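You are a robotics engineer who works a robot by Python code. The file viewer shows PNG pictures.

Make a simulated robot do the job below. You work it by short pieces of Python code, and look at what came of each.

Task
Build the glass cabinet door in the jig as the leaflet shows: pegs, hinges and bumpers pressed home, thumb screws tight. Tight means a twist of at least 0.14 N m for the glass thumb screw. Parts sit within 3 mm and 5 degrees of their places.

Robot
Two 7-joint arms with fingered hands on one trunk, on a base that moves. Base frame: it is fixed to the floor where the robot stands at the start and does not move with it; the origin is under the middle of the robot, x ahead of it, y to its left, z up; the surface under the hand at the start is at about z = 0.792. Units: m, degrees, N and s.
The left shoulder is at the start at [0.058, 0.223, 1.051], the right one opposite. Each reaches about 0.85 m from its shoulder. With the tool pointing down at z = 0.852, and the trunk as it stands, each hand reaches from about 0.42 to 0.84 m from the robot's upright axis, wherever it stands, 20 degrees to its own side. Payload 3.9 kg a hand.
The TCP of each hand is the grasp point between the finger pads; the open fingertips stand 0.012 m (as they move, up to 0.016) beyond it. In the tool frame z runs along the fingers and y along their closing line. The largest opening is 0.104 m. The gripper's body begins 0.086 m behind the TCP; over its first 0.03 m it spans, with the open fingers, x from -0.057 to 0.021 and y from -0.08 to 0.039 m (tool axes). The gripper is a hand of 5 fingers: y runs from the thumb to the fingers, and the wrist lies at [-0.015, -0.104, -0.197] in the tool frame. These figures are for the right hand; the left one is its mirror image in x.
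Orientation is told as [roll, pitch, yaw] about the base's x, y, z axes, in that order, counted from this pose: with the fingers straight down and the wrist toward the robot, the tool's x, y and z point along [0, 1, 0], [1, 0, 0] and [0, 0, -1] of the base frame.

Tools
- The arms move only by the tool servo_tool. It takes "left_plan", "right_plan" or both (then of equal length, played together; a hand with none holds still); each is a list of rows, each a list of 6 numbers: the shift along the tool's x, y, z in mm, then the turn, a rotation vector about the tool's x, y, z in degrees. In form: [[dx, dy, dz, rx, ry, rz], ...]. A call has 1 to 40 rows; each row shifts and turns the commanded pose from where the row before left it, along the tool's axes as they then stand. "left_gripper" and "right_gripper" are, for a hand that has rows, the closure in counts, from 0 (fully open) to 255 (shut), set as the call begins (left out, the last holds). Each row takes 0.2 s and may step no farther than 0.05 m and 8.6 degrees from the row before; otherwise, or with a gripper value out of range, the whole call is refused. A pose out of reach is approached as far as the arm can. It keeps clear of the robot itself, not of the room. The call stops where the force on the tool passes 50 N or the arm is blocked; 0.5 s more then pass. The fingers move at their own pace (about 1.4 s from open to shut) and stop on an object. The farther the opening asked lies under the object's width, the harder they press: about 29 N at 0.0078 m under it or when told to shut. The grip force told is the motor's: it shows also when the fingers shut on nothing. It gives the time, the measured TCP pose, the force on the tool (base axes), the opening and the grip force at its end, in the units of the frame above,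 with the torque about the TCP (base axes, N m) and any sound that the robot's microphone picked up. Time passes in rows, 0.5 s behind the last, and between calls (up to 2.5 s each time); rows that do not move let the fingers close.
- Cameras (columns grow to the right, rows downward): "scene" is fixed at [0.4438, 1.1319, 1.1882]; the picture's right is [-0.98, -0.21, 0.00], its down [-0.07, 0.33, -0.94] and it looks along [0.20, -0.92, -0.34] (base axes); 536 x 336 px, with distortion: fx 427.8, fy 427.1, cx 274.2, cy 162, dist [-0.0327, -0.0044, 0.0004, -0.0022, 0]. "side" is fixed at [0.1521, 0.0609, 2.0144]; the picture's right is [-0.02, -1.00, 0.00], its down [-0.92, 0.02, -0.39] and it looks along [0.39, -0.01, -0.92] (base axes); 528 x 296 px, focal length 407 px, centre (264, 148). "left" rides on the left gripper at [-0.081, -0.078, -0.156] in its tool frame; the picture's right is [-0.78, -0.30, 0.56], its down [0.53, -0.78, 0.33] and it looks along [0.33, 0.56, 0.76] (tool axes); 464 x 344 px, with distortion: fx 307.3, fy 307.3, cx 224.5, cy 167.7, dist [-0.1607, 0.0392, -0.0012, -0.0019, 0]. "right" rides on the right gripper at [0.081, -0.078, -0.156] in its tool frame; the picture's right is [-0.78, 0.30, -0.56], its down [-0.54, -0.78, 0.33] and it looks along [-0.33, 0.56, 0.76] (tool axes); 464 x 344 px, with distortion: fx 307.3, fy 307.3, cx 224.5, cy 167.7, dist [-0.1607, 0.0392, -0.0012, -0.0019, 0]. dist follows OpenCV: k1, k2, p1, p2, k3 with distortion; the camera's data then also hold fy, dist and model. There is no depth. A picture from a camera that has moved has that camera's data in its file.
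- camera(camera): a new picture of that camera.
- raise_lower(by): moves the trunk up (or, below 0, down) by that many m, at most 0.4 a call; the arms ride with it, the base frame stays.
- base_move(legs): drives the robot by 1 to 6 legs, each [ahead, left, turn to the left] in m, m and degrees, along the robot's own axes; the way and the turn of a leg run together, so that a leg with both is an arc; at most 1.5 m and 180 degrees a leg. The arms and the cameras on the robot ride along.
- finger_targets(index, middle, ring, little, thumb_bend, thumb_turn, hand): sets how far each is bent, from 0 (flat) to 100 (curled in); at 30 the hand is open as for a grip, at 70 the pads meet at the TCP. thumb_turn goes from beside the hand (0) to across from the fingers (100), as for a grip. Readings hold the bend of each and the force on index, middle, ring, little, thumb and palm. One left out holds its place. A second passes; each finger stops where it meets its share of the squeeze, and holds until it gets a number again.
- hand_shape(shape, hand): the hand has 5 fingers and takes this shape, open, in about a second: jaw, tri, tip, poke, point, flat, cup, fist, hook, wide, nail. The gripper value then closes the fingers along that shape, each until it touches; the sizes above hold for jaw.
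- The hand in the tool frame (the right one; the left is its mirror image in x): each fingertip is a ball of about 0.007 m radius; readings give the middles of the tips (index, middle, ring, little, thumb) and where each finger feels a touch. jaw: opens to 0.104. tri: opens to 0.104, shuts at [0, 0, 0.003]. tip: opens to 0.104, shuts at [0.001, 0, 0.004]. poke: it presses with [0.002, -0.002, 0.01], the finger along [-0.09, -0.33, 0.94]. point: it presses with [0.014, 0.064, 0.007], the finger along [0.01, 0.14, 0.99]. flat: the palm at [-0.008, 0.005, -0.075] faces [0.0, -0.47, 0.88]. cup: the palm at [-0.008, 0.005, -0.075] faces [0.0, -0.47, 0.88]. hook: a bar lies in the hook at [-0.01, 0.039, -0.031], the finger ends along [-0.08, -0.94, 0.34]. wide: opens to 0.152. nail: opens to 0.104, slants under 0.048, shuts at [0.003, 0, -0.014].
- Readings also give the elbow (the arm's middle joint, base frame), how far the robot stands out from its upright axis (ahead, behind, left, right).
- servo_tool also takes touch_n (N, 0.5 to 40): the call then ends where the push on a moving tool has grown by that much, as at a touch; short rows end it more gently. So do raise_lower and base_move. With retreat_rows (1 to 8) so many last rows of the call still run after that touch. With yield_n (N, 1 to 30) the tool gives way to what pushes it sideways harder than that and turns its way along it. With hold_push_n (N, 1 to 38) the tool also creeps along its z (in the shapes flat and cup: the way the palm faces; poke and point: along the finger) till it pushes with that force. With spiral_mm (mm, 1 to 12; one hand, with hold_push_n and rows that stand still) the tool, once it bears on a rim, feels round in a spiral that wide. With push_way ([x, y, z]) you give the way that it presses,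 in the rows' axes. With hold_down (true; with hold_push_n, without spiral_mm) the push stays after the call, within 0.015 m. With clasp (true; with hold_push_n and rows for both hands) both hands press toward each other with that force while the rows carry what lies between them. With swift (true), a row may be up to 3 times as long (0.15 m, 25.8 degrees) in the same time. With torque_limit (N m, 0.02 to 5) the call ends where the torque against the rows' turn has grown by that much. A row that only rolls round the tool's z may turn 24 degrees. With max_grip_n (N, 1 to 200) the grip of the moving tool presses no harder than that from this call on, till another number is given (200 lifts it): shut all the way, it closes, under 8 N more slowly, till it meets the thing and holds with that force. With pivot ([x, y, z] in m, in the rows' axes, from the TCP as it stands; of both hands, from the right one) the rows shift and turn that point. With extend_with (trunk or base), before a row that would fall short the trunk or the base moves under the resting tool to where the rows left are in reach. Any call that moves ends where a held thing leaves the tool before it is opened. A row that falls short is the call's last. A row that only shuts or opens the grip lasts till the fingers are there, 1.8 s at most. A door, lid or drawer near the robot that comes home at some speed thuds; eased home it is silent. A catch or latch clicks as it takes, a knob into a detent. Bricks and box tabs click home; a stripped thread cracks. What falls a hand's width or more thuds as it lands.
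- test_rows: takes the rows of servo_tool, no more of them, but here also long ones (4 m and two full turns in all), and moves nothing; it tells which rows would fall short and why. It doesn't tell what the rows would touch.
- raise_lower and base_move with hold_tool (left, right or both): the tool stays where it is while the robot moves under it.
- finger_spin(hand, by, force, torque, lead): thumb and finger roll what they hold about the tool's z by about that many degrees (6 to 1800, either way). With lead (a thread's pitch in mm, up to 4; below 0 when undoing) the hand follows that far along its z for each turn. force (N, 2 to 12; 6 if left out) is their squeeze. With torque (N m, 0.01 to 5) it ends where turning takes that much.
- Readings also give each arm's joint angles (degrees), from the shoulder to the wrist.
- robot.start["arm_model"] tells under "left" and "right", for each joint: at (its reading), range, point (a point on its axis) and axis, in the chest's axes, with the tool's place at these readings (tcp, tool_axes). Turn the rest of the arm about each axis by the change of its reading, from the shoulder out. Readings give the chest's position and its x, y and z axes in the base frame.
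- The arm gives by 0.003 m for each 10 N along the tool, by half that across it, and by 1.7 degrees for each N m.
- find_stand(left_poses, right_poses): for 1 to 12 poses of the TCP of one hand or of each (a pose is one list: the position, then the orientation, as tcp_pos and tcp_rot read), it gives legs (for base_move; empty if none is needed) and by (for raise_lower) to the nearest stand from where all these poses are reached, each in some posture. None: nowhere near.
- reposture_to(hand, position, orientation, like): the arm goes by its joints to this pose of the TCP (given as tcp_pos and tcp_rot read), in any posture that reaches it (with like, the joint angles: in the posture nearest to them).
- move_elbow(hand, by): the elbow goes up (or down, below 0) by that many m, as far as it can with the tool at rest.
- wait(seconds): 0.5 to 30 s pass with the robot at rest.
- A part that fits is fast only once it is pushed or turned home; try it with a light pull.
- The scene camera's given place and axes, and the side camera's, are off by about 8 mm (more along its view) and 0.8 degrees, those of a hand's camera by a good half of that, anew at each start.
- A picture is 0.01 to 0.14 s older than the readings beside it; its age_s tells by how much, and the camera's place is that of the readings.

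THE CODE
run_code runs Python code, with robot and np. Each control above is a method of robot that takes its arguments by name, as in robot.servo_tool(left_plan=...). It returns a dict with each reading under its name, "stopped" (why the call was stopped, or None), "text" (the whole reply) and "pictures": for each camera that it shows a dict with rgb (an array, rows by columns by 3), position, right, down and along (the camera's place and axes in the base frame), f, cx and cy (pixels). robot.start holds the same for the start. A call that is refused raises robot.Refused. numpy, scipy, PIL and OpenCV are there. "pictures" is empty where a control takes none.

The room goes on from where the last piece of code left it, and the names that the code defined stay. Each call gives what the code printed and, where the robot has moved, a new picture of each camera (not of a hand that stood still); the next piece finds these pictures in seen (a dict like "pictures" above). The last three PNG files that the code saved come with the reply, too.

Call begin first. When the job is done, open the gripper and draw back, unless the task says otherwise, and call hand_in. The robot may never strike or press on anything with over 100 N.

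Request:
begin()

```text
The code runs in /workdir/runs/start0.
time: 0.0
left_tcp_pos: [0.508, 0.1852, 1.1045]
left_tcp_rot: [0.0, 0.2, 0.1]
left_force: [-0.6, 0.0, -0.2]
left_torque: [-0.01, -0.01, -0.01]
left_width: 0.1036
left_grip_force: 0.0
left_shape: jaw
left_bend: [30.0, 30.0, 30.0, 30.0, 30.0, 97.0]
left_finger forces: [0.1, 0.0, 0.0, 0.0, 0.0, 0.0]
left_fingertips: [[-0.0063, 0.0581, 0.0036], [0.0111, 0.0583, 0.0041], [0.0271, 0.0605, 0.0004], [0.0428, 0.0571, -0.0187], [0.0, -0.0589, 0.0023]]
left_joint angles: [105.9, 36.5, -48.1, 102.2, 68.8, -115.3, 51.8]
left_elbow: [0.3281, 0.4034, 1.0931]
right_tcp_pos: [0.4708, -0.1772, 1.1079]
right_tcp_rot: [-0.1, 0.1, -0.1]
right_force: [0.6, 0.4, 0.7]
right_torque: [-0.01, 0.01, 0.0]
right_width: 0.1036
right_grip_force: 0.0
right_shape: jaw
right_bend: [30.0, 30.0, 30.0, 30.0, 30.0, 97.0]
right_finger forces: [0.0, 0.0, 0.0, 0.0, 0.0, 0.0]
right_fingertips: [[0.0061, 0.0582, 0.0032], [-0.0109, 0.059, 0.0042], [-0.028, 0.0586, -0.0002], [-0.043, 0.0572, -0.0186], [0.0009, -0.0585, 0.0018]]
right_joint angles: [110.7, 39.7, -52.3, 108.7, 76.4, -114.8, 59.5]
right_elbow: [0.3141, -0.4203, 1.1128]
trunk travel left (down, up): [-0.175, 0.216]
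robot x, y, heading: [-0.002, -0.0006, -0.0]
stands out: [0.584, 0.423, 0.485, 0.498]
chest position: [0.02, -0.0007, 1.057]
chest axes: [[0.9857, 0.0, -0.1687], [0.0, 1.0, 0.0], [0.1687, 0.0, 0.9857]]
at 0 s; pictures: scene, right, left, side
```

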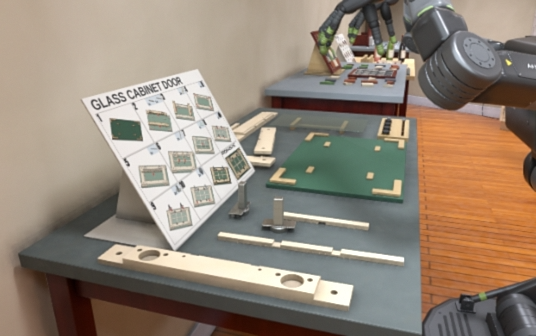

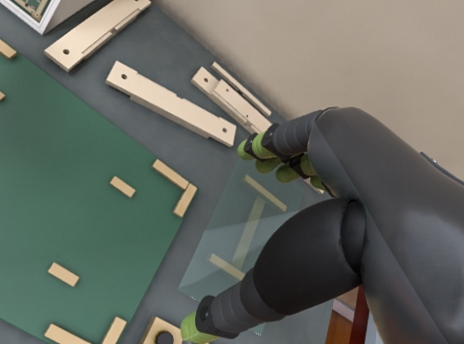

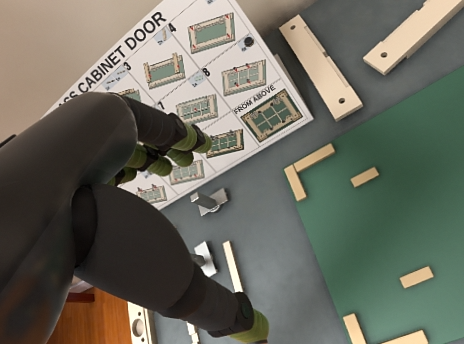

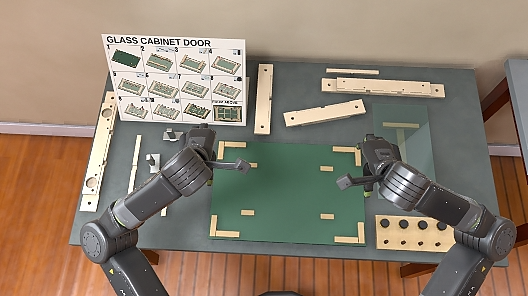

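```python
import numpy as np, cv2, json
from PIL import Image
st=robot.start
print(st.keys())
for k,v in st['pictures'].items():
    print(k,{kk:(vv if kk!='rgb' else vv.shape) for kk,vv in v.items()})
print(st['arm_model'])
def save(rgb,name,s=3,crop=None):
    a=np.asarray(rgb)
    if crop: a=a[crop[1]:crop[3],crop[0]:crop[2]]
    a=cv2.resize(a,None,fx=s,fy=s,interpolation=cv2.INTER_CUBIC)
    Image.fromarray(a).save(name)
save(st['pictures']['side']['rgb'],'side.png',3)
save(st['pictures']['scene']['rgb'],'scene.png',3)
save(st['pictures']['left']['rgb'],'left.png',3)
```

```text
dict_keys(['stopped', 'text', 'time', 'left_tcp_pos', 'left_tcp_rot', 'left_force', 'left_torque', 'left_width', 'left_grip_force', 'left_shape', 'left_bend', 'left_finger forces', 'left_fingertips', 'left_joint angles', 'left_elbow', 'right_tcp_pos', 'right_tcp_rot', 'right_force', 'right_torque', 'right_width', 'right_grip_force', 'right_shape', 'right_bend', 'right_finger forces', 'right_fingertips', 'right_joint angles', 'right_elbow', 'trunk travel left (down, up)', 'robot x, y, heading', 'stands out', 'chest position', 'chest axes', 'pictures', 'arm_model'])
scene {'position': array([0.4438, 1.1319, 1.1882]), 'right': array([-0.9766, -0.215 ,  0.    ]), 'down': array([-0.0724,  0.329 , -0.9416]), 'along': array([ 0.2025, -0.9195, -0.3368]), 'f': 427.8, 'cx': 274.2, 'cy': 162.0, 'fy': 427.1, 'dist': array([-0.0327, -0.0044,  0.0004, -0.0022,  0.    ]), 'model': 'radial', 'age_s': 0.044, 'rgb': (336, 536, 3)}
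right {'position': array([ 0.3948, -0.0959,  1.2615]), 'right': array([ 0.2966, -0.7758,  0.5569]), 'down': array([-0.7775, -0.5348, -0.331 ]), 'along': array([ 0.5546, -0.3348, -0.7618]), 'f': 307.3, 'cx': 224.5, 'cy': 167.7, 'fy': 307.3, 'dist': array([-0.1607,  0.0392, -0.0012, -0.0019,  0.    ]), 'model': 'radial', 'age_s': 0.037, 'rgb': (344, 464, 3)}
left {'position': array([0.431 , 0.1021, 1.2596]), 'right': array([-0.2972, -0.7759, -0.5566]), 'down': array([-0.7759,  0.5359, -0.3328]), 'along': array([ 0.5565,  0.3329, -0.7612]), 'f': 307.3, 'cx': 224.5, 'cy': 167.7, 'fy': 307.3, 'dist': array([-0.1607,  0.0392, -0.0012, -0.0019,  0.    ]), 'model': 'radial', 'age_s': 0.026, 'rgb': (344, 464, 3)}
side {'position': array([0.1521, 0.0609, 2.0144]), 'right': array([-0.0165, -0.9999,  0.    ]), 'down': array([-0.9199,  0.0151, -0.3919]), 'along': array([ 0.3919, -0.0065, -0.92  ]), 'f': 406.6, 'cx': 264.0, 'cy': 148.0, 'age_s': 0.037, 'rgb': (296, 528, 3)}
{'left': {'at': [105.95, 36.5, -48.08, 102.2, 68.75, -115.3, 51.78], 'range': [[-66.0, 170.0], [-23.0, 147.0], [-147.0, 147.0], [2.0, 144.0], [-164.0, 164.0], [-115.0, 115.0], [-172.0, 172.0]], 'point': [[0.0376, 0.1536, 0.0003], [0.0376, 0.2231, 0.0003], [0.1136, 0.2815, 0.0222], [0.2955, 0.406, 0.0885], [0.3186, 0.3463, 0.1639], [0.3333, 0.2002, 0.3078], [0.3734, 0.2003, 0.2702]], 'axis': [[0.0, -1.0, 0.0], [-0.2768, 0.0, 0.9609], [-0.7725, -0.5948, -0.2225], [0.5878, -0.5371, -0.605], [-0.0717, 0.7104, -0.7002], [-0.538, -0.6186, -0.5726], [-0.7287, -0.0001, 0.6849]], 'slides': [False, False, False, False, False, False, False], 'tcp': [0.4697, 0.1853, 0.1312], 'tool_axes': [[-0.0001, 1.0, 0.0001], [0.9855, 0.0, 0.1698], [0.1698, 0.0001, -0.9855]]}, 'right': {'at': [110.69, 39.75, -52.29, 108.74, 76.44, -114.8, 59.47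], 'range': [[-66.0, 170.0], [-23.0, 147.0], [-147.0, 147.0], [2.0, 144.0], [-164.0, 164.0], [-115.0, 115.0], [-172.0, 172.0]], 'point': [[0.0376, -0.1535, 0.0004], [0.0376, -0.223, 0.0004], [0.1083, -0.2859, 0.0272], [0.2782, -0.4203, 0.1049], [0.2945, -0.3529, 0.1753], [0.2968, -0.1922, 0.3036], [0.3369, -0.1922, 0.2659]], 'axis': [[0.0, -1.0, 0.0], [0.3554, 0.0, -0.9347], [0.7187, -0.6394, 0.2733], [-0.6467, -0.4702, 0.6005], [0.0111, 0.7815, 0.6238], [0.5898, -0.5089, 0.627], [0.7283, -0.0001, -0.6852]], 'slides': [False, False, False, False, False, False, False], 'tcp': [0.4331, -0.1772, 0.1269], 'tool_axes': [[0.0008, 1.0, 0.0007], [0.9856, -0.0009, 0.1693], [0.1693, 0.0005, -0.9856]]}}
at 0 s; pictures: side.png, scene.png, left.png
```

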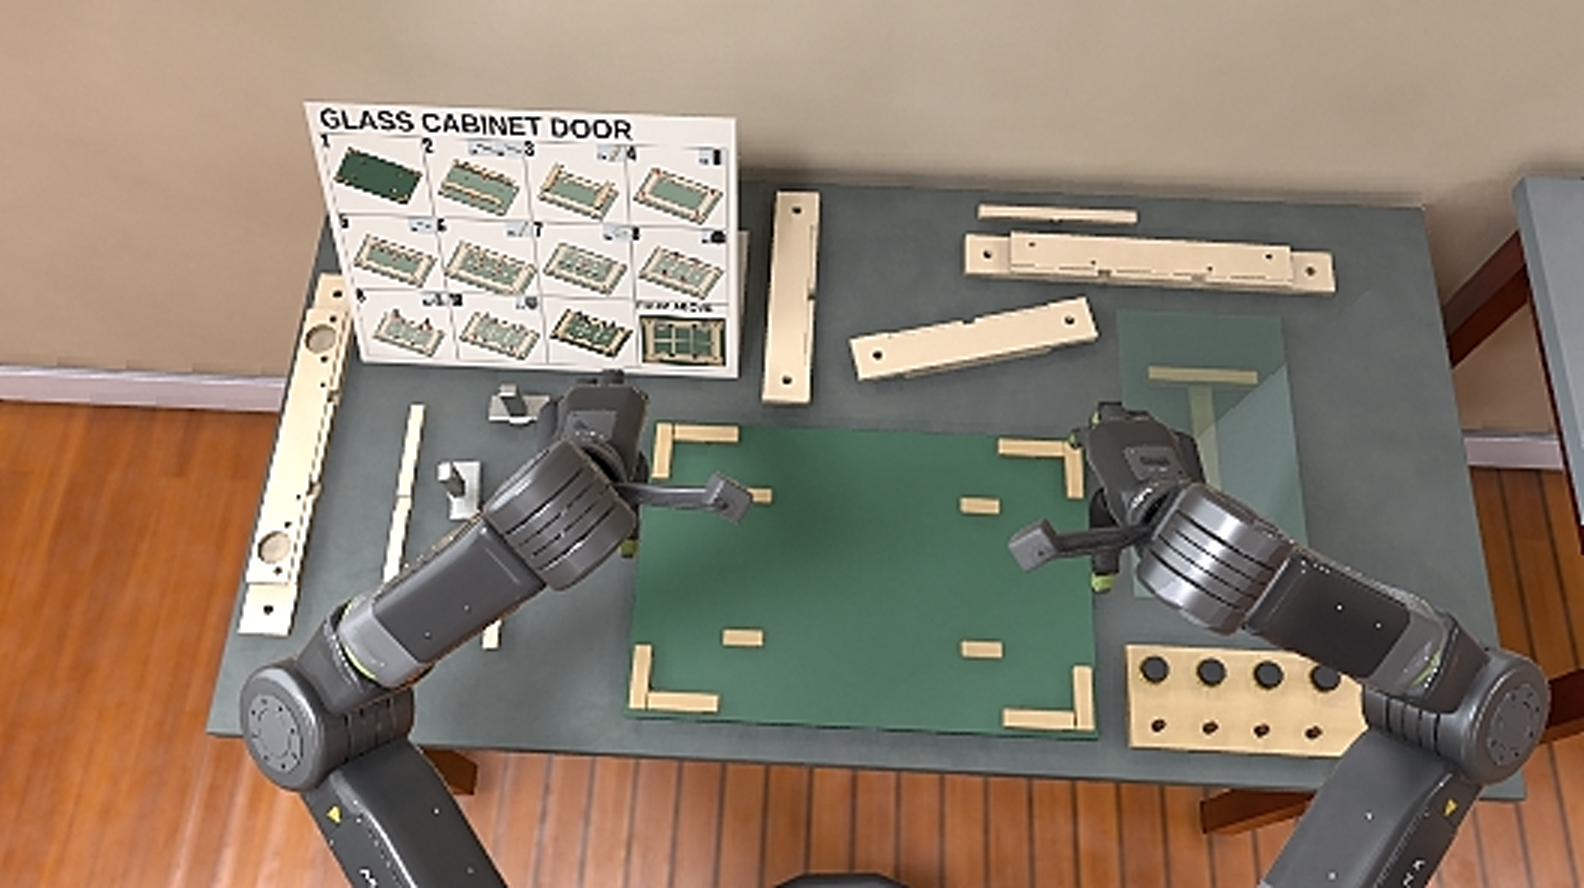

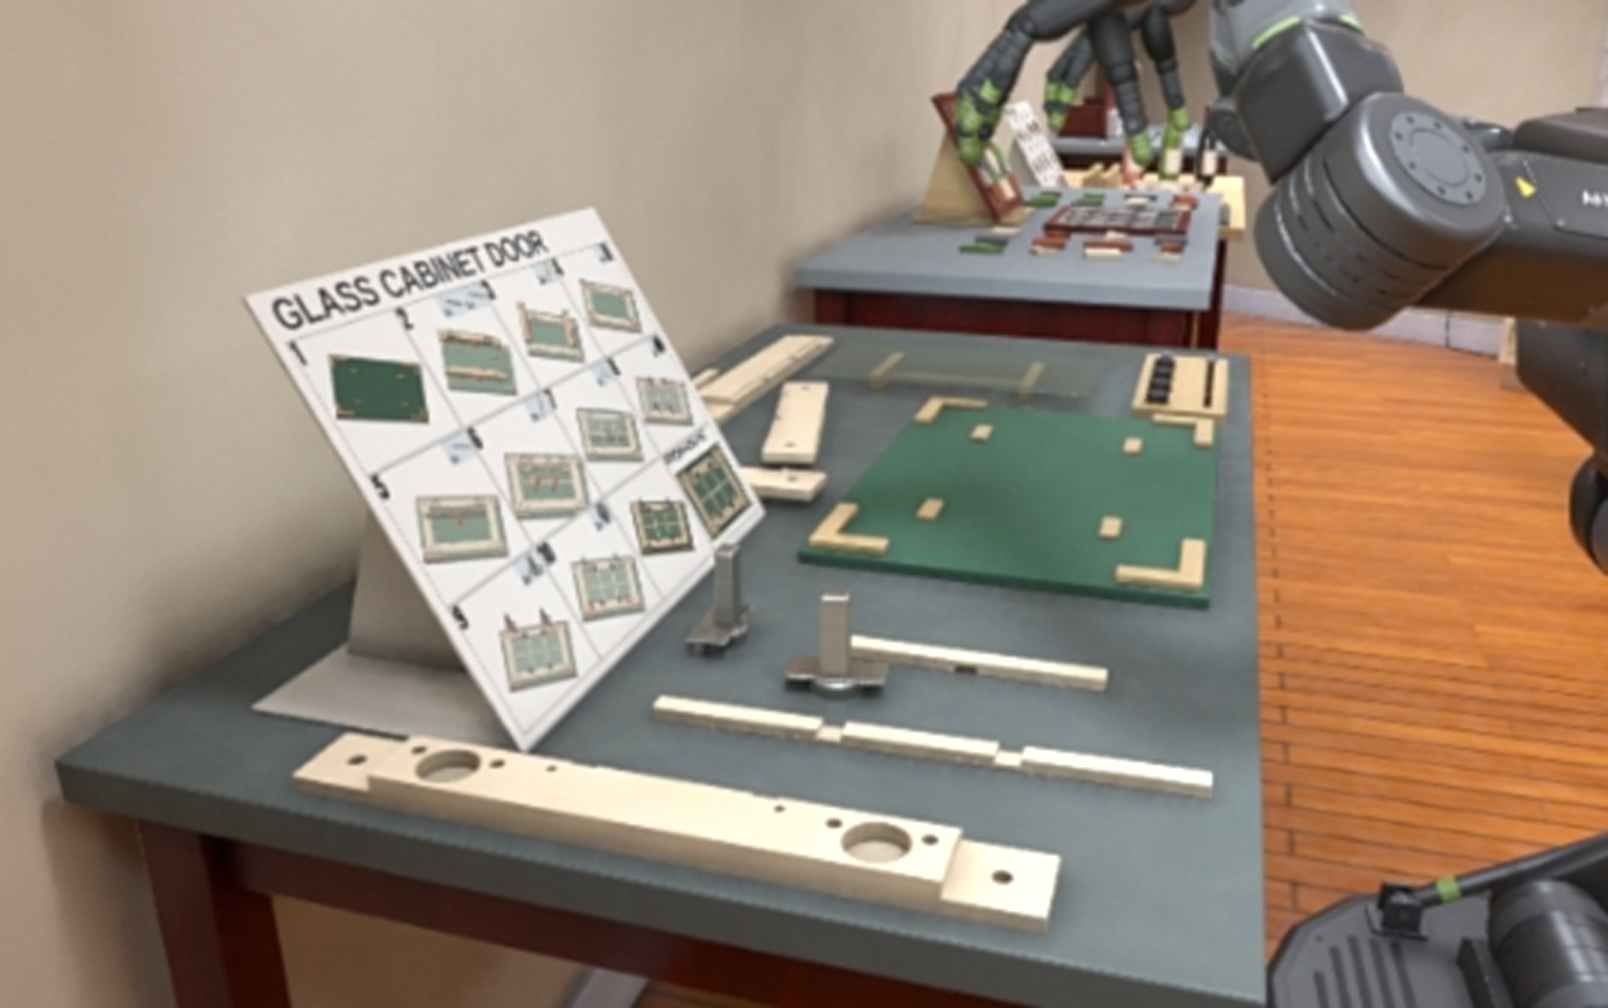

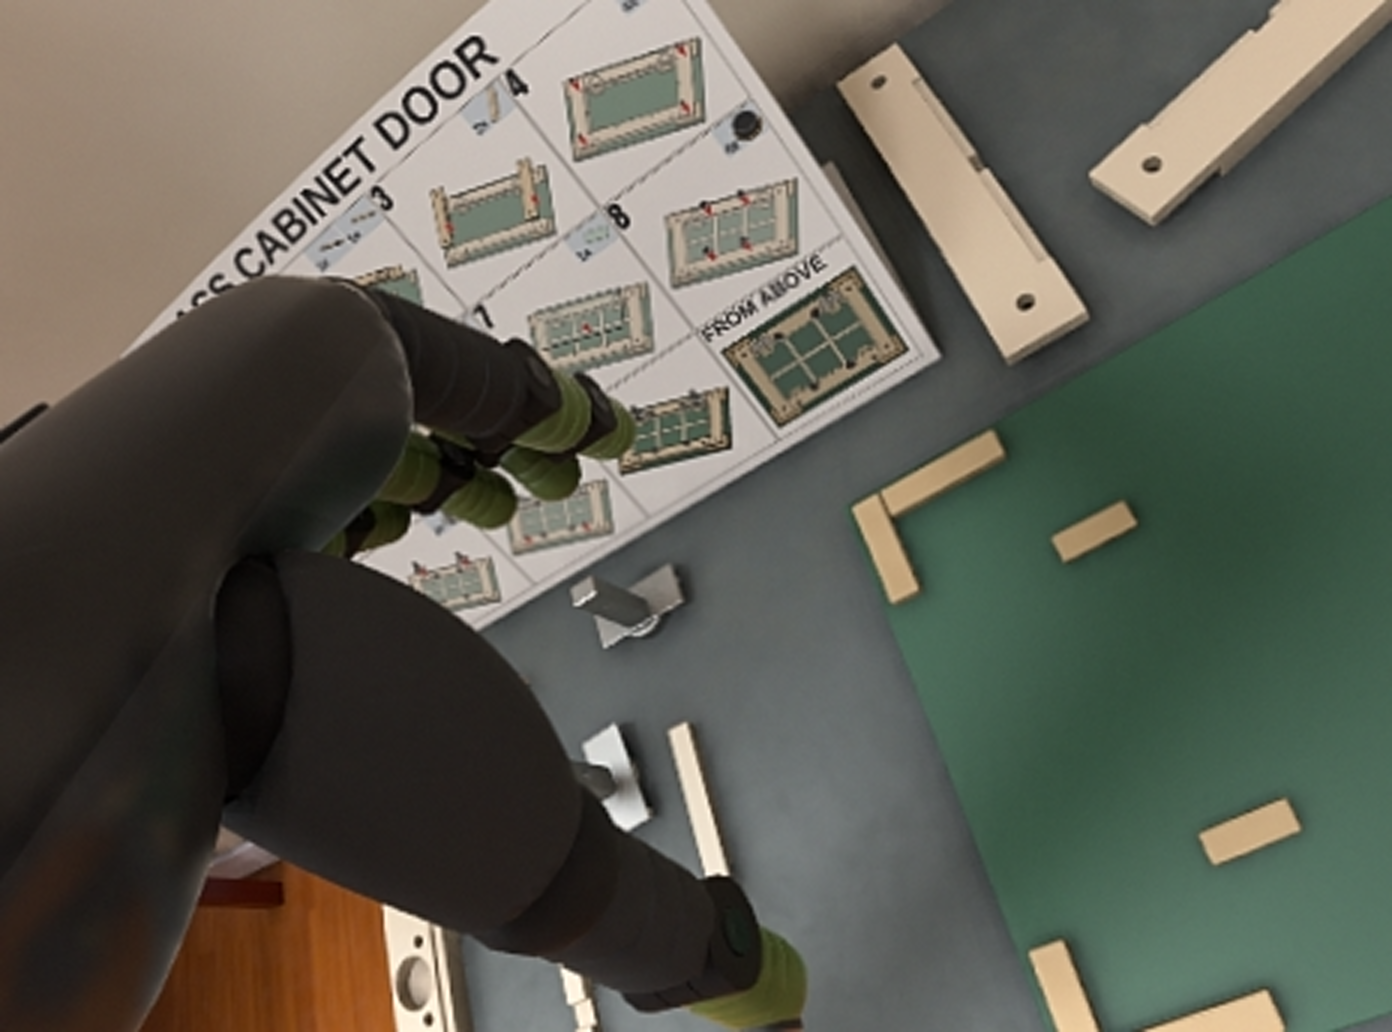

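```python
from scipy.spatial.transform import Rotation as Rot
np.set_printoptions(precision=4,suppress=True,linewidth=160)
R0=np.array([[0,1,0],[1,0,0],[0,0,-1.]]).T
def rpy2R(r): return Rot.from_euler('xyz',r,degrees=True).as_matrix()@R0
def R2rpy(R): return Rot.from_matrix(R@R0.T).as_euler('xyz',degrees=True)
S={'last':st}
def upd(r):
    S['last']=r; return r
def pose(h):
    r=S['last']; return np.array(r[h+'_tcp_pos'],float),rpy2R(r[h+'_tcp_rot'])
def Kd(c):
    K=np.array([[c['f'],0,c['cx']],[0,c.get('fy',c['f']),c['cy']],[0,0,1.]])
    d=np.array(c.get('dist',np.zeros(5)),float)
    return K,d
def camR(c):
    M=np.array([c['right'],c['down'],c['along']],float).T
    u,s,vt=np.linalg.svd(M); return u@vt
def ray(c,uv):
    K,d=Kd(c)
    uv=np.array(uv,float).reshape(-1,1,2)
    n=cv2.undistortPointsIter(uv,K,d,None,None,(cv2.TERM_CRITERIA_COUNT|cv2.TERM_CRITERIA_EPS,50,1e-9)).reshape(-1,2)
    v=np.c_[n,np.ones(len(n))]@camR(c).T
    return v/np.linalg.norm(v,axis=1,keepdims=True)
def hit(c,uv,z):
    v=ray(c,uv); p=np.array(c['position'])
    t=(z-p[2])/v[:,2]
    o=p+v*t[:,None]
    return o[0] if np.ndim(uv)==1 else o
def proj(c,P):
    P1=np.array(P,float).reshape(-1,3)
    K,d=Kd(c); X=(P1-np.array(c['position']))@camR(c)
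    x=X[:,0]/X[:,2]; y=X[:,1]/X[:,2]; r2=x*x+y*y
    k=1+d[0]*r2+d[1]*r2*r2+d[4]*r2**3
    xd=x*k+2*d[2]*x*y+d[3]*(r2+2*x*x); yd=y*k+d[2]*(r2+2*y*y)+2*d[3]*x*y
    uv=np.c_[K[0,0]*xd+K[0,2],K[1,1]*yd+K[1,2]]
    uv[(X[:,2]<=0.01)|(r2>2.0)]=-1e4
    return uv[0] if np.ndim(P)==1 else uv
def tri(obs):
    A=np.zeros((3,3));b=np.zeros(3)
    for c,uv in obs:
        v=ray(c,uv)[0];M=np.eye(3)-np.outer(v,v);A+=M;b+=M@np.array(c['position'])
    P=np.linalg.solve(A,b)
    return P,[np.round(proj(c,P)-np.array(uv),1) for c,uv in obs]
P=st['pictures']
def p3(u,v): return ((u+.5)/3-.5,(v+.5)/3-.5)
print('leaflet top right',tri([(P['side'],p3(737,117)),(P['scene'],p3(594,207))]))
print('leaflet top left',tri([(P['side'],p3(304,101)),(P['scene'],p3(245,297))]))
print('leaflet bot left',tri([(P['side'],p3(361,362)),(P['scene'],p3(524,748))]))
print('leaflet bot right',tri([(P['side'],p3(738,377)),(P['scene'],p3(764,515)),(P['left'],p3(940,357))]))
print('jig FL',tri([(P['side'],p3(657,424)),(P['scene'],p3(808,537)),(P['left'],p3(853,508))]))
for n,uv in dict(tabNL=(207,733),tabNR=(1523,797),tabFR=(1423,207),jigNL=(624,716),jigNR=(1097,737),jigFL=(655,422),stileA1=(337,293),stileA2=(268,609),stileB1=(987,254),stileB2=(1310,271),rail1a=(796,210),rail1b=(787,380),rail2a=(877,355),rail2b=(1069,320)).items():
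    print(n,hit(P['side'],p3(*uv),0.792))
```

```text
leaflet top right (array([0.8845, 0.0982, 1.0561]), [array([1.5, 5.8]), array([-5.5, -3.9])])
leaflet top left (array([0.9177, 0.5154, 1.056 ]), [array([1.9, 3.7]), array([-5.8, -4.2])])
leaflet bot left (array([0.7668, 0.5299, 0.796 ]), [array([0.6, 3.5]), array([-5.9, -3.1])])
leaflet bot right (array([0.7406, 0.1114, 0.7937]), [array([0.2, 4. ]), array([-6.7, -4. ]), array([2.5, 3.4])])
jig FL (array([0.6792, 0.1972, 0.8098]), [array([0.5, 3.7]), array([-6.7, -3.6]), array([1.7, 3.5])])
tabNL [0.3725 0.6373 0.792 ]
tabNR [ 0.29   -0.6496  0.792 ]
tabFR [ 0.9678 -0.7011  0.792 ]
jigNL [0.3825 0.2253 0.792 ]
jigNR [ 0.3541 -0.243   0.792 ]
jigFL [0.7027 0.2034 0.792 ]
stileA1 [0.8714 0.5736 0.792 ]
stileA2 [0.498  0.5961 0.792 ]
stileB1 [ 0.9113 -0.1781  0.792 ]
stileB2 [ 0.8822 -0.5508  0.792 ]
rail1a [0.9758 0.0437 0.792 ]
rail1b [0.7516 0.0577 0.792 ]
rail2a [ 0.7812 -0.044   0.792 ]
rail2b [ 0.8223 -0.2646  0.792 ]
at 0 s; pictures: none, as the robot has not moved
```

```python
import pickle,time
LOG=[]
def brief(r,h):
    print(h,'pos',r[h+'_tcp_pos'],'rot',r[h+'_tcp_rot'],'F',r[h+'_force'],'T',r[h+'_torque'],'w',r[h+'_width'],'gf',r[h+'_grip_force'],'ff',r.get(h+'_finger forces'),'stopped',r['stopped'],extra(r))
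KN=set(st.keys())
def extra(r): return {k:v for k,v in r.items() if k not in KN}
def mkrows(p0,Ra,p1,Rb,step=0.03,astep=7.,n=None):
    rv=Rot.from_matrix(Ra.T@Rb).as_rotvec()
    if n is None: n=int(max(1,np.ceil(np.linalg.norm(p1-p0)/step),np.ceil(np.degrees(np.linalg.norm(rv))/astep)))
    rows=[];Rc=Ra
    dR=Rot.from_rotvec(rv/n).as_matrix()
    for i in range(n):
        rows.append([float(x) for x in list(Rc.T@(p1-p0)/n*1000)+list(np.degrees(rv/n))]); Rc=Rc@dR
    return rows
def toR(R,h):
    if R is None: return pose(h)[1]
    R=np.array(R,float)
    return R if R.ndim==2 else rpy2R(R)
def servo(h,rows,grip=None,**kw):
    a={h+'_plan':rows}
    if grip is not None: a[h+'_gripper']=int(grip)
    a.update(kw)
    return upd(robot.servo_tool(**a))
def test(h,p,R=None):
    p0,Ra=pose(h); Rb=toR(R,h)
    r=robot.test_rows(**{h+'_plan':mkrows(p0,Ra,np.array(p,float),Rb,step=0.04,astep=8)})
    return r['text']
def goto(h,p,R=None,step=0.03,astep=7.,grip=None,v=True,**kw):
    p0,Ra=pose(h); Rb=toR(R,h); p=np.array(p,float)
    rows=mkrows(p0,Ra,p,Rb,step,astep)
    while rows:
        r=servo(h,rows[:40],grip,**kw); rows=rows[40:]
        if r['stopped']: break
    p1,R1=pose(h)
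    e=np.linalg.norm(p1-p); ea=np.degrees(Rot.from_matrix(R1.T@Rb).magnitude())
    if v: brief(r,h)
    if (e>0.003 or ea>1.5) and 'touch_n' not in kw: print('  !! off by %.1f mm %.1f deg'%(e*1000,ea))
    return r
def rel(h,d,**kw): return goto(h,pose(h)[0]+np.array(d,float),**kw)
def snap(cam,tag=None):
    r=robot.camera(camera=cam); c=dict(r['pictures'][cam]); c['cam']=cam
    if cam in('left','right'):
        rr=r if cam+'_tcp_pos' in r else S['last']
        c['tp']=np.array(rr[cam+'_tcp_pos']);c['tR']=rpy2R(rr[cam+'_tcp_rot']);c['tips']=np.array(rr[cam+'_fingertips'])
    c['tag']=tag;c['id']=len(LOG);LOG.append(c); return c
r=upd(robot.hand_shape(shape='fist',hand='left'))
print(r['text'])
print(test('left',[0.60,0.30,1.03],[0,-10,-25]))
```

```text
time: 1.6
left_tcp_pos: [0.508, 0.185, 1.1045]
left_tcp_rot: [0.0, 0.2, 0.1]
left_force: [-0.7, 0.0, 0.5]
left_torque: [-0.04, 0.01, 0.01]
left_width: 0.0001
left_grip_force: 0.0
left_shape: fist
left_bend: [97.0, 98.0, 98.0, 97.0, 88.0, 65.0]
left_finger forces: [0.0, 0.0, 0.0, 0.1, 0.1, 0.0]
left_fingertips: [[-0.0069, -0.0066, -0.0524], [0.0088, -0.0076, -0.0552], [0.0256, -0.0099, -0.0601], [0.0378, -0.0105, -0.0625], [-0.0214, 0.0209, -0.0192]]
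left_joint angles: [106.0, 36.4, -48.1, 102.1, 68.7, -115.3, 51.8]
left_elbow: [0.3281, 0.4034, 1.0931]
right_tcp_pos: [0.4709, -0.1775, 1.1078]
right_tcp_rot: [-0.1, 0.1, -0.1]
right_force: [-1.1, 0.2, 1.0]
right_torque: [-0.02, 0.0, 0.01]
right_width: 0.1036
right_grip_force: 0.0
right_shape: jaw
right_bend: [30.0, 30.0, 30.0, 30.0, 30.0, 97.0]
right_finger forces: [0.0, 0.0, 0.1, 0.1, 0.1, 0.1]
right_fingertips: [[0.0061, 0.0582, 0.0032], [-0.0109, 0.059, 0.0042], [-0.028, 0.0586, -0.0002], [-0.043, 0.0572, -0.0186], [0.0009, -0.0585, 0.0018]]
right_joint angles: [110.7, 39.8, -52.3, 108.7, 76.5, -114.8, 59.4]
right_elbow: [0.3141, -0.4203, 1.1128]
trunk travel left (down, up): [-0.175, 0.216]
robot x, y, heading: [-0.002, -0.0006, -0.0]
stands out: [0.551, 0.423, 0.485, 0.498]
chest position: [0.0199, -0.0007, 1.057]
chest axes: [[0.9857, 0.0, -0.1686], [0.0, 1.0, 0.0], [0.1686, 0.0, 0.9857]]
every row is in reach
left fingertips at the last pose, as now bent (base frame): [[0.583, 0.301, 1.083], [0.587, 0.316, 1.085], [0.591, 0.331, 1.09], [0.595, 0.343, 1.091], [0.606, 0.274, 1.054]]
at 2 s; pictures: scene, left, side
```

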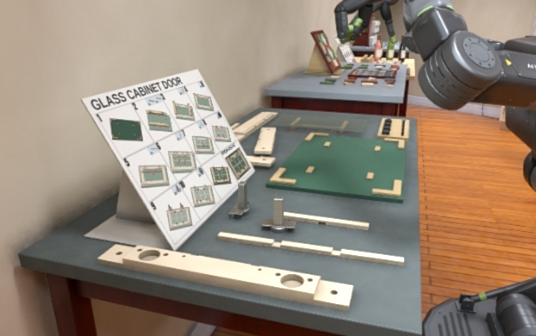

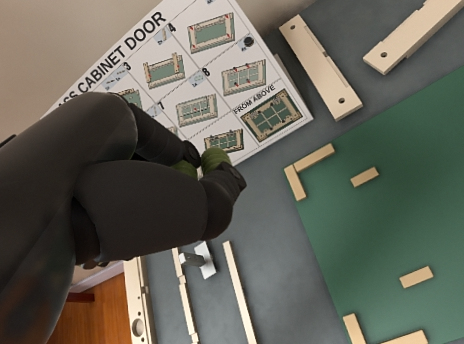

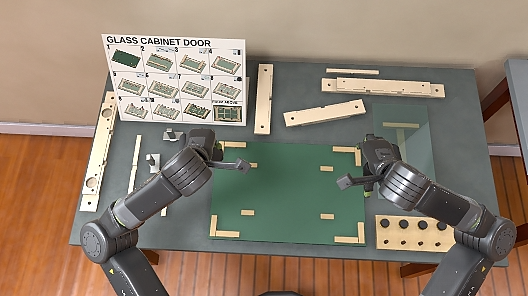

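```python
LB=np.array([0.767,0.53,0.796]);Lu=np.array([-0.066,-0.998,0]);Lu/=np.linalg.norm(Lu)
Lv=np.array([0.149,-0.010,0.26]);Lv-=Lu*(Lu@Lv);Lv/=np.linalg.norm(Lv);Ln=np.cross(Lu,Lv);print(Ln)
def rectify(c,O,U,V,w,h,res):
    us=np.arange(0,w,res);vs=np.arange(0,h,res)
    G=O[None,None]+us[None,:,None]*U+vs[:,None,None]*V
    uv=proj(c,G.reshape(-1,3)).reshape(len(vs),len(us),2).astype(np.float32)
    return cv2.remap(np.asarray(c['rgb']),uv[...,0],uv[...,1],cv2.INTER_CUBIC)
def leafview(u,v,clear=0.06,pitch=-22):
    return LB+Lu*u+Lv*v+Ln*clear,[0,pitch,-4]
p,R=leafview(0.21,0.22,0.12);print(p,test('left',p,R))
goto('left',p,R)
c=snap('left','leaf')
Image.fromarray(rectify(c,LB+Lv*0.31-Lu*0.01,Lu,-Lv,0.44,0.32,0.0003)).save('a.png')
```

```text
[-0.8653  0.0572  0.4981]
[0.7586 0.3201 1.0465] every row is in reach
left fingertips at the last pose, as now bent (base frame): [[0.732, 0.316, 1.096], [0.731, 0.331, 1.097], [0.728, 0.347, 1.102], [0.727, 0.359, 1.102], [0.769, 0.298, 1.075]]
left pos [0.7562, 0.3184, 1.049] rot [0.1, -22.2, -4.4] F [0.0, -0.7, -0.4] T [0.02, 0.02, 0.0] w 0.0001 gf 0.0 ff [0.0, 0.0, 0.1, 0.0, 0.0, 0.1] stopped None {"left joints allow a turn about the tool's z of": [40.0, -90.0]}
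  !! off by 3.9 mm 0.4 deg
at 5 s; pictures: scene, left, side, a.png
```

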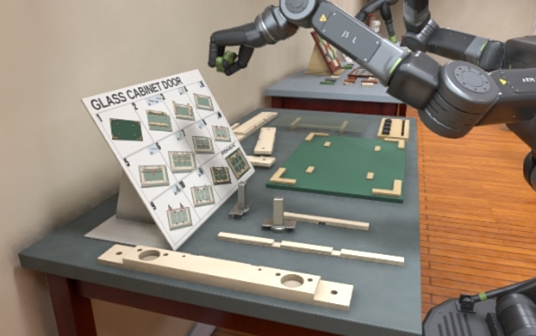

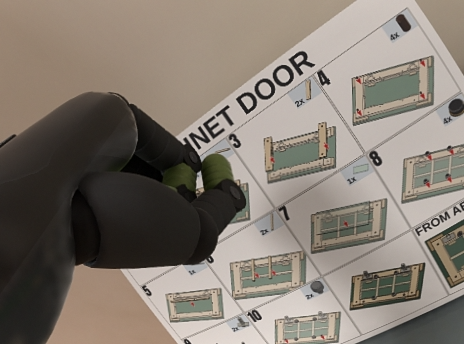

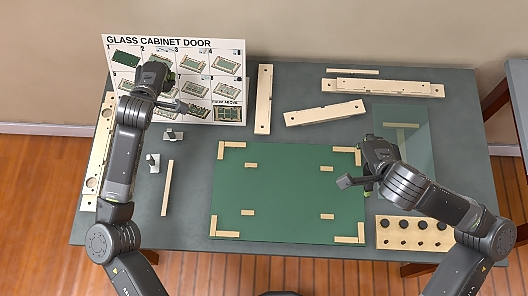

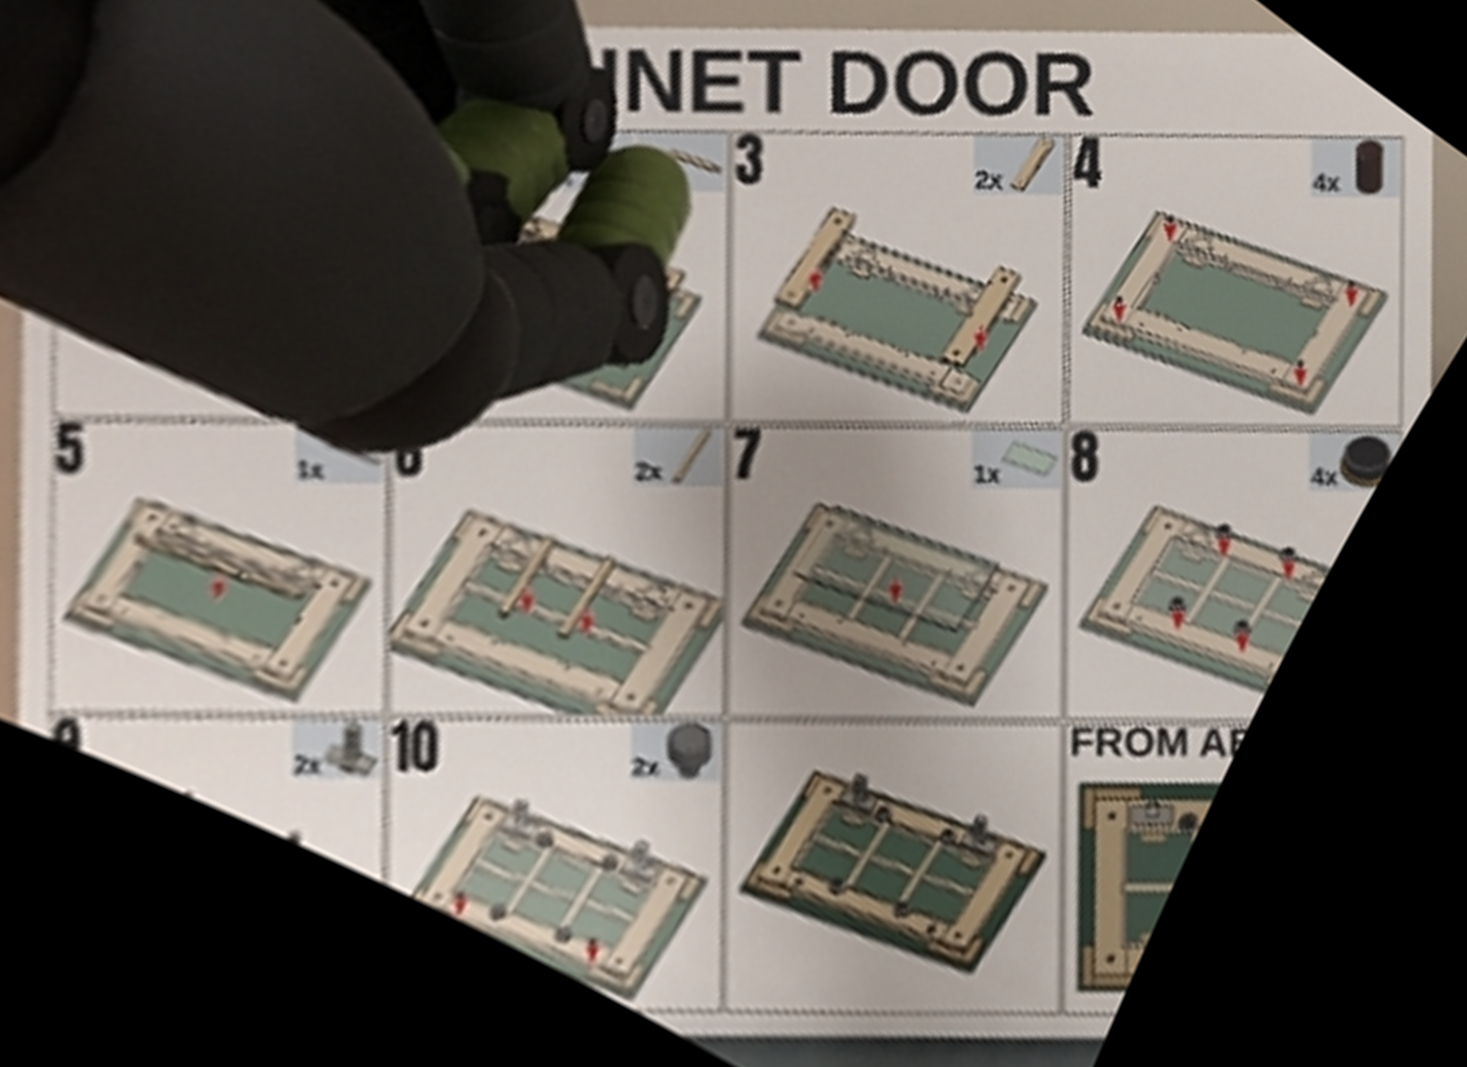

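```python
cols=[0.055,0.157,0.258,0.36];rowsv=[0.225,0.137,0.05]
def panel(c,i,j,res=0.00018):
    return rectify(c,LB+Lv*(rowsv[i]+0.05)+Lu*(cols[j]-0.056),Lu,-Lv,0.112,0.1,res)
pan={}
for j in [3,2,1,0]:
    p,R=leafview(cols[j]-0.085,0.205,0.055,-28)
    r=goto('left',p,R,v=False)
    pan[0,j]=snap('left','leaf')
Image.fromarray(np.vstack([np.hstack([panel(pan[0,j],0,j) for j in(0,1)]),np.hstack([panel(pan[0,j],0,j) for j in(2,3)])])).save('a.png')
for j in [0,1,2,3]:
    p,R=leafview(cols[j]-0.085,0.125,0.055,-25)
    r=goto('left',p,R,v=False)
    pan[1,j]=snap('left','leaf')
Image.fromarray(np.vstack([np.hstack([panel(pan[1,j],1,j) for j in(0,1)]),np.hstack([panel(pan[1,j],1,j) for j in(2,3)])])).save('b.png')
brief(r,'left')
```

```text
!! off by 3.0 mm 0.4 deg
  !! off by 104.4 mm 0.0 deg
  !! off by 111.5 mm 2.6 deg
left pos [0.7629, 0.253, 0.9338] rot [-0.1, -25.3, -4.3] F [0.9, -0.7, 0.3] T [-0.01, 0.02, 0.03] w 0.0001 gf 0.1 ff [0.0, 0.1, 0.1, 0.1, 0.0, 0.1] stopped None {"left joints allow a turn about the tool's z of": [10.0, -100.0]}
at 18 s; pictures: scene, left, side, a.png, b.png
```

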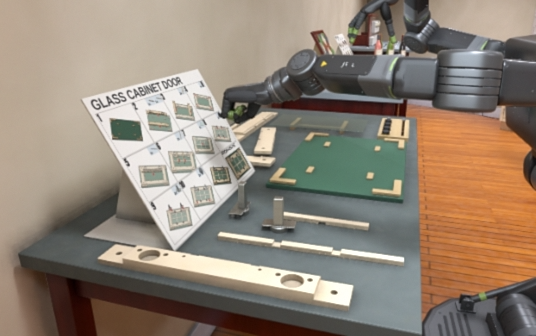

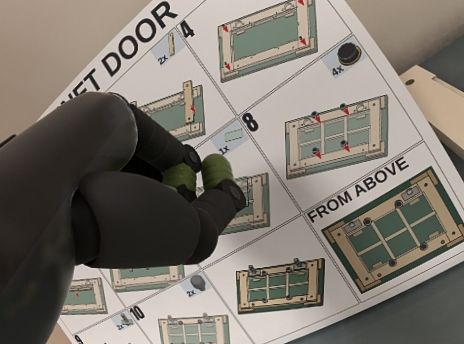

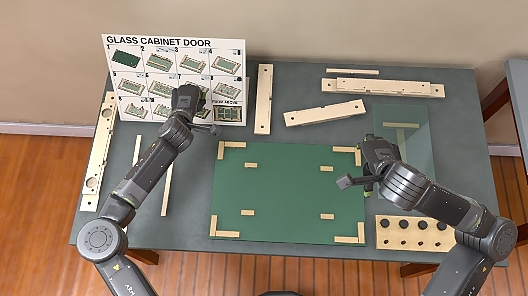

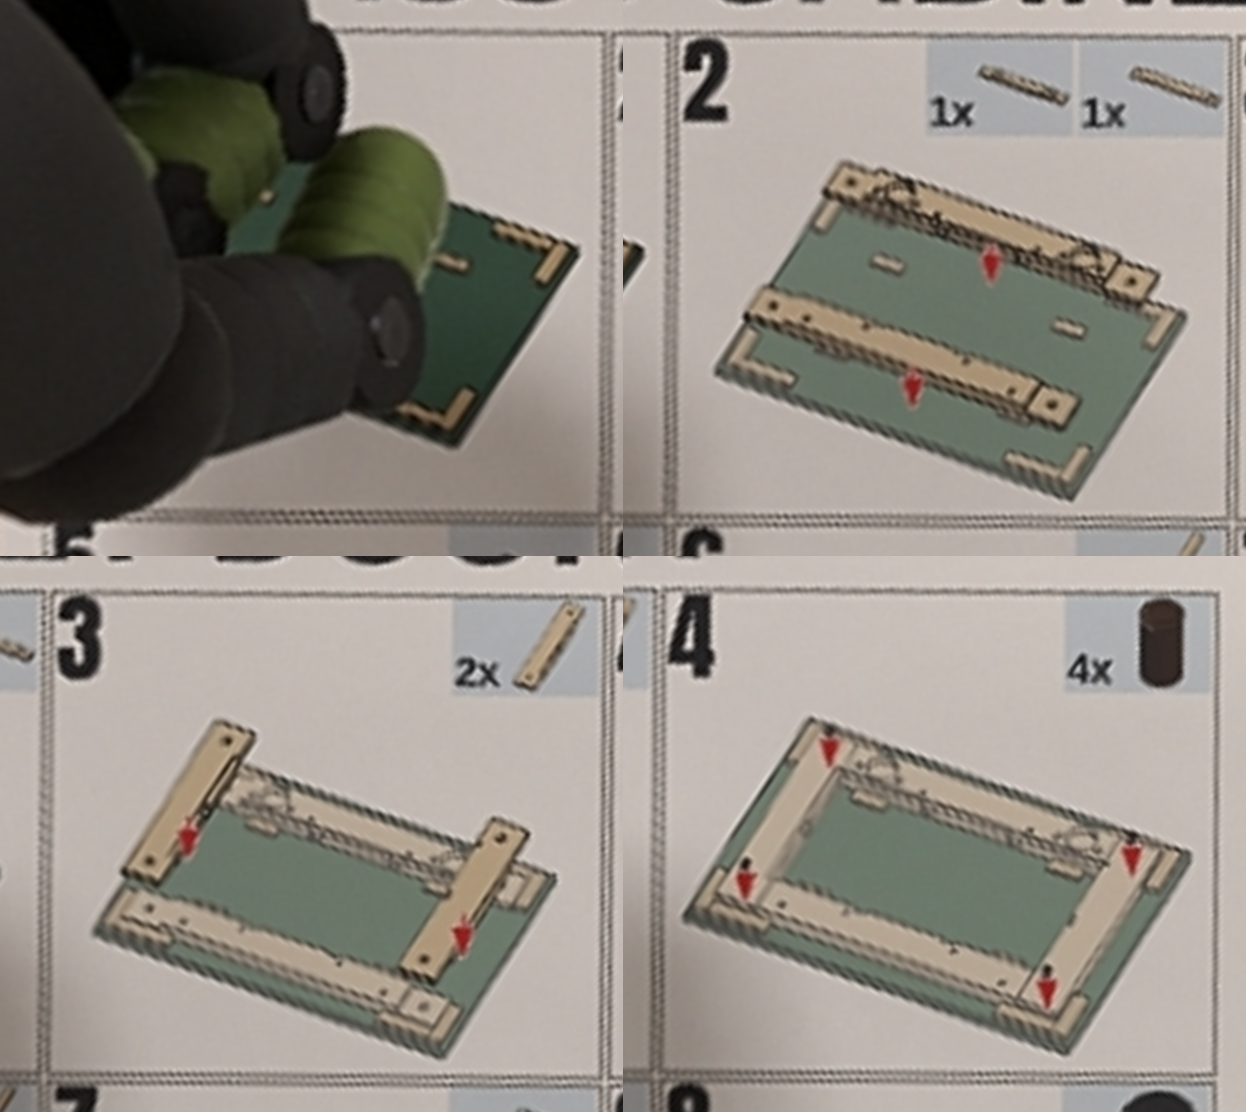

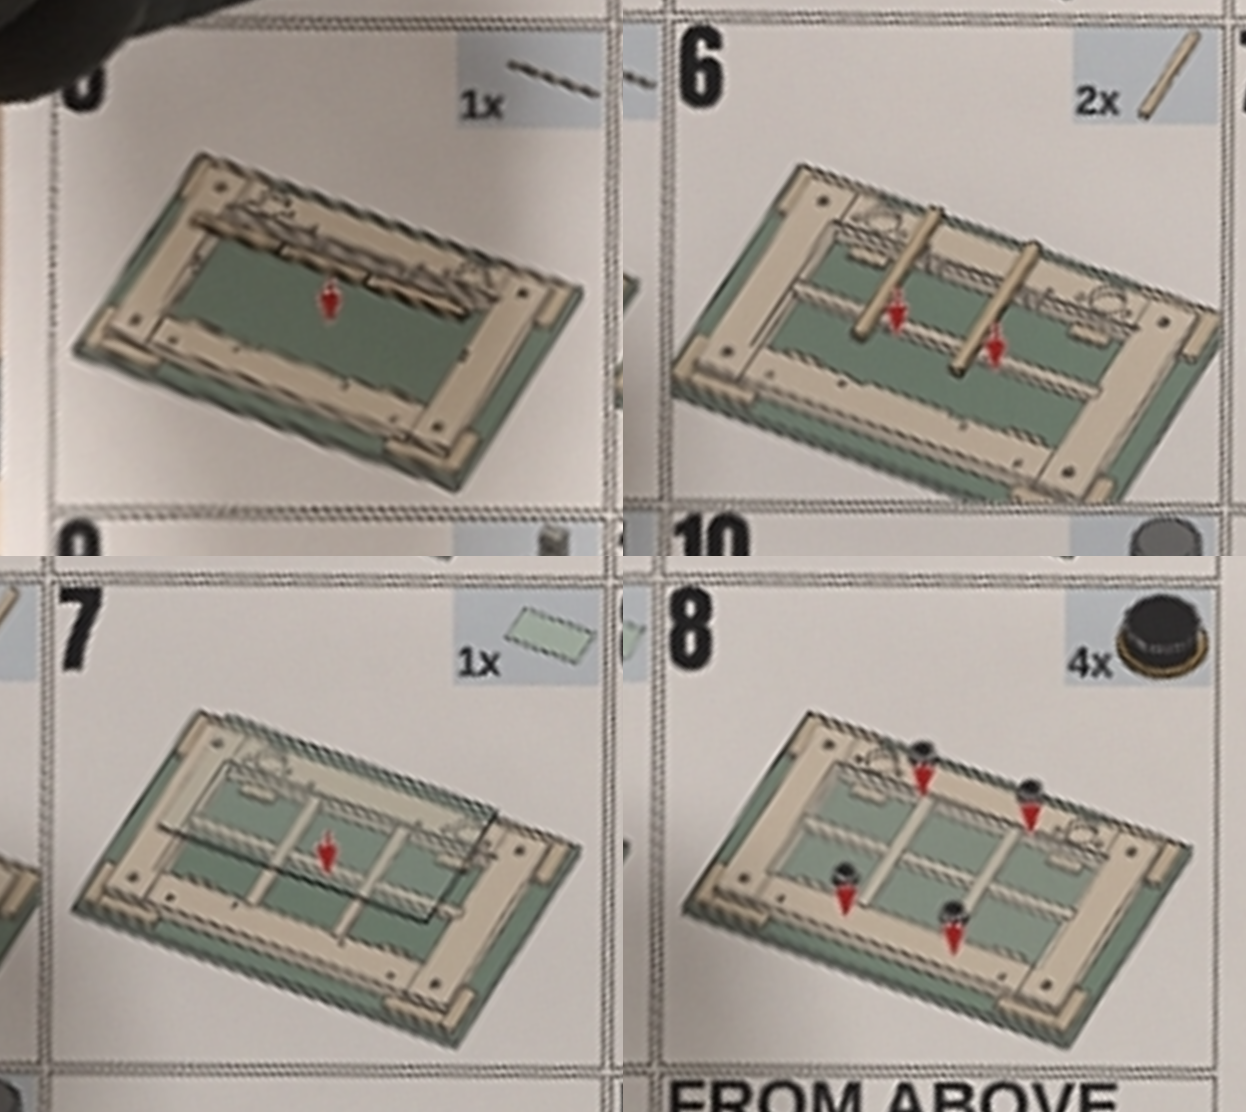

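```python
Image.fromarray(np.vstack([np.hstack([panel(pan[1,1],2,0),panel(pan[1,1],2,1)]),np.hstack([panel(pan[1,2],2,2),panel(pan[1,3],2,3)])])).save('a.png')
Image.fromarray(panel(pan[1,3],2,3,0.0001)).save('b.png')
for k in pan: print(k,pan[k]['tp'])
```

```text
(0, 3) [0.8054 0.2519 1.    ]
(0, 2) [0.8098 0.3568 1.0015]
(0, 1) [0.8145 0.4537 0.9993]
(0, 0) [0.8141 0.4524 1.002 ]
(1, 0) [0.8083 0.4673 0.9903]
(1, 1) [0.7771 0.4591 0.9315]
(1, 2) [0.7695 0.3569 0.9322]
(1, 3) [0.7629 0.253  0.9338]
at 18 s; pictures: a.png, b.png
```

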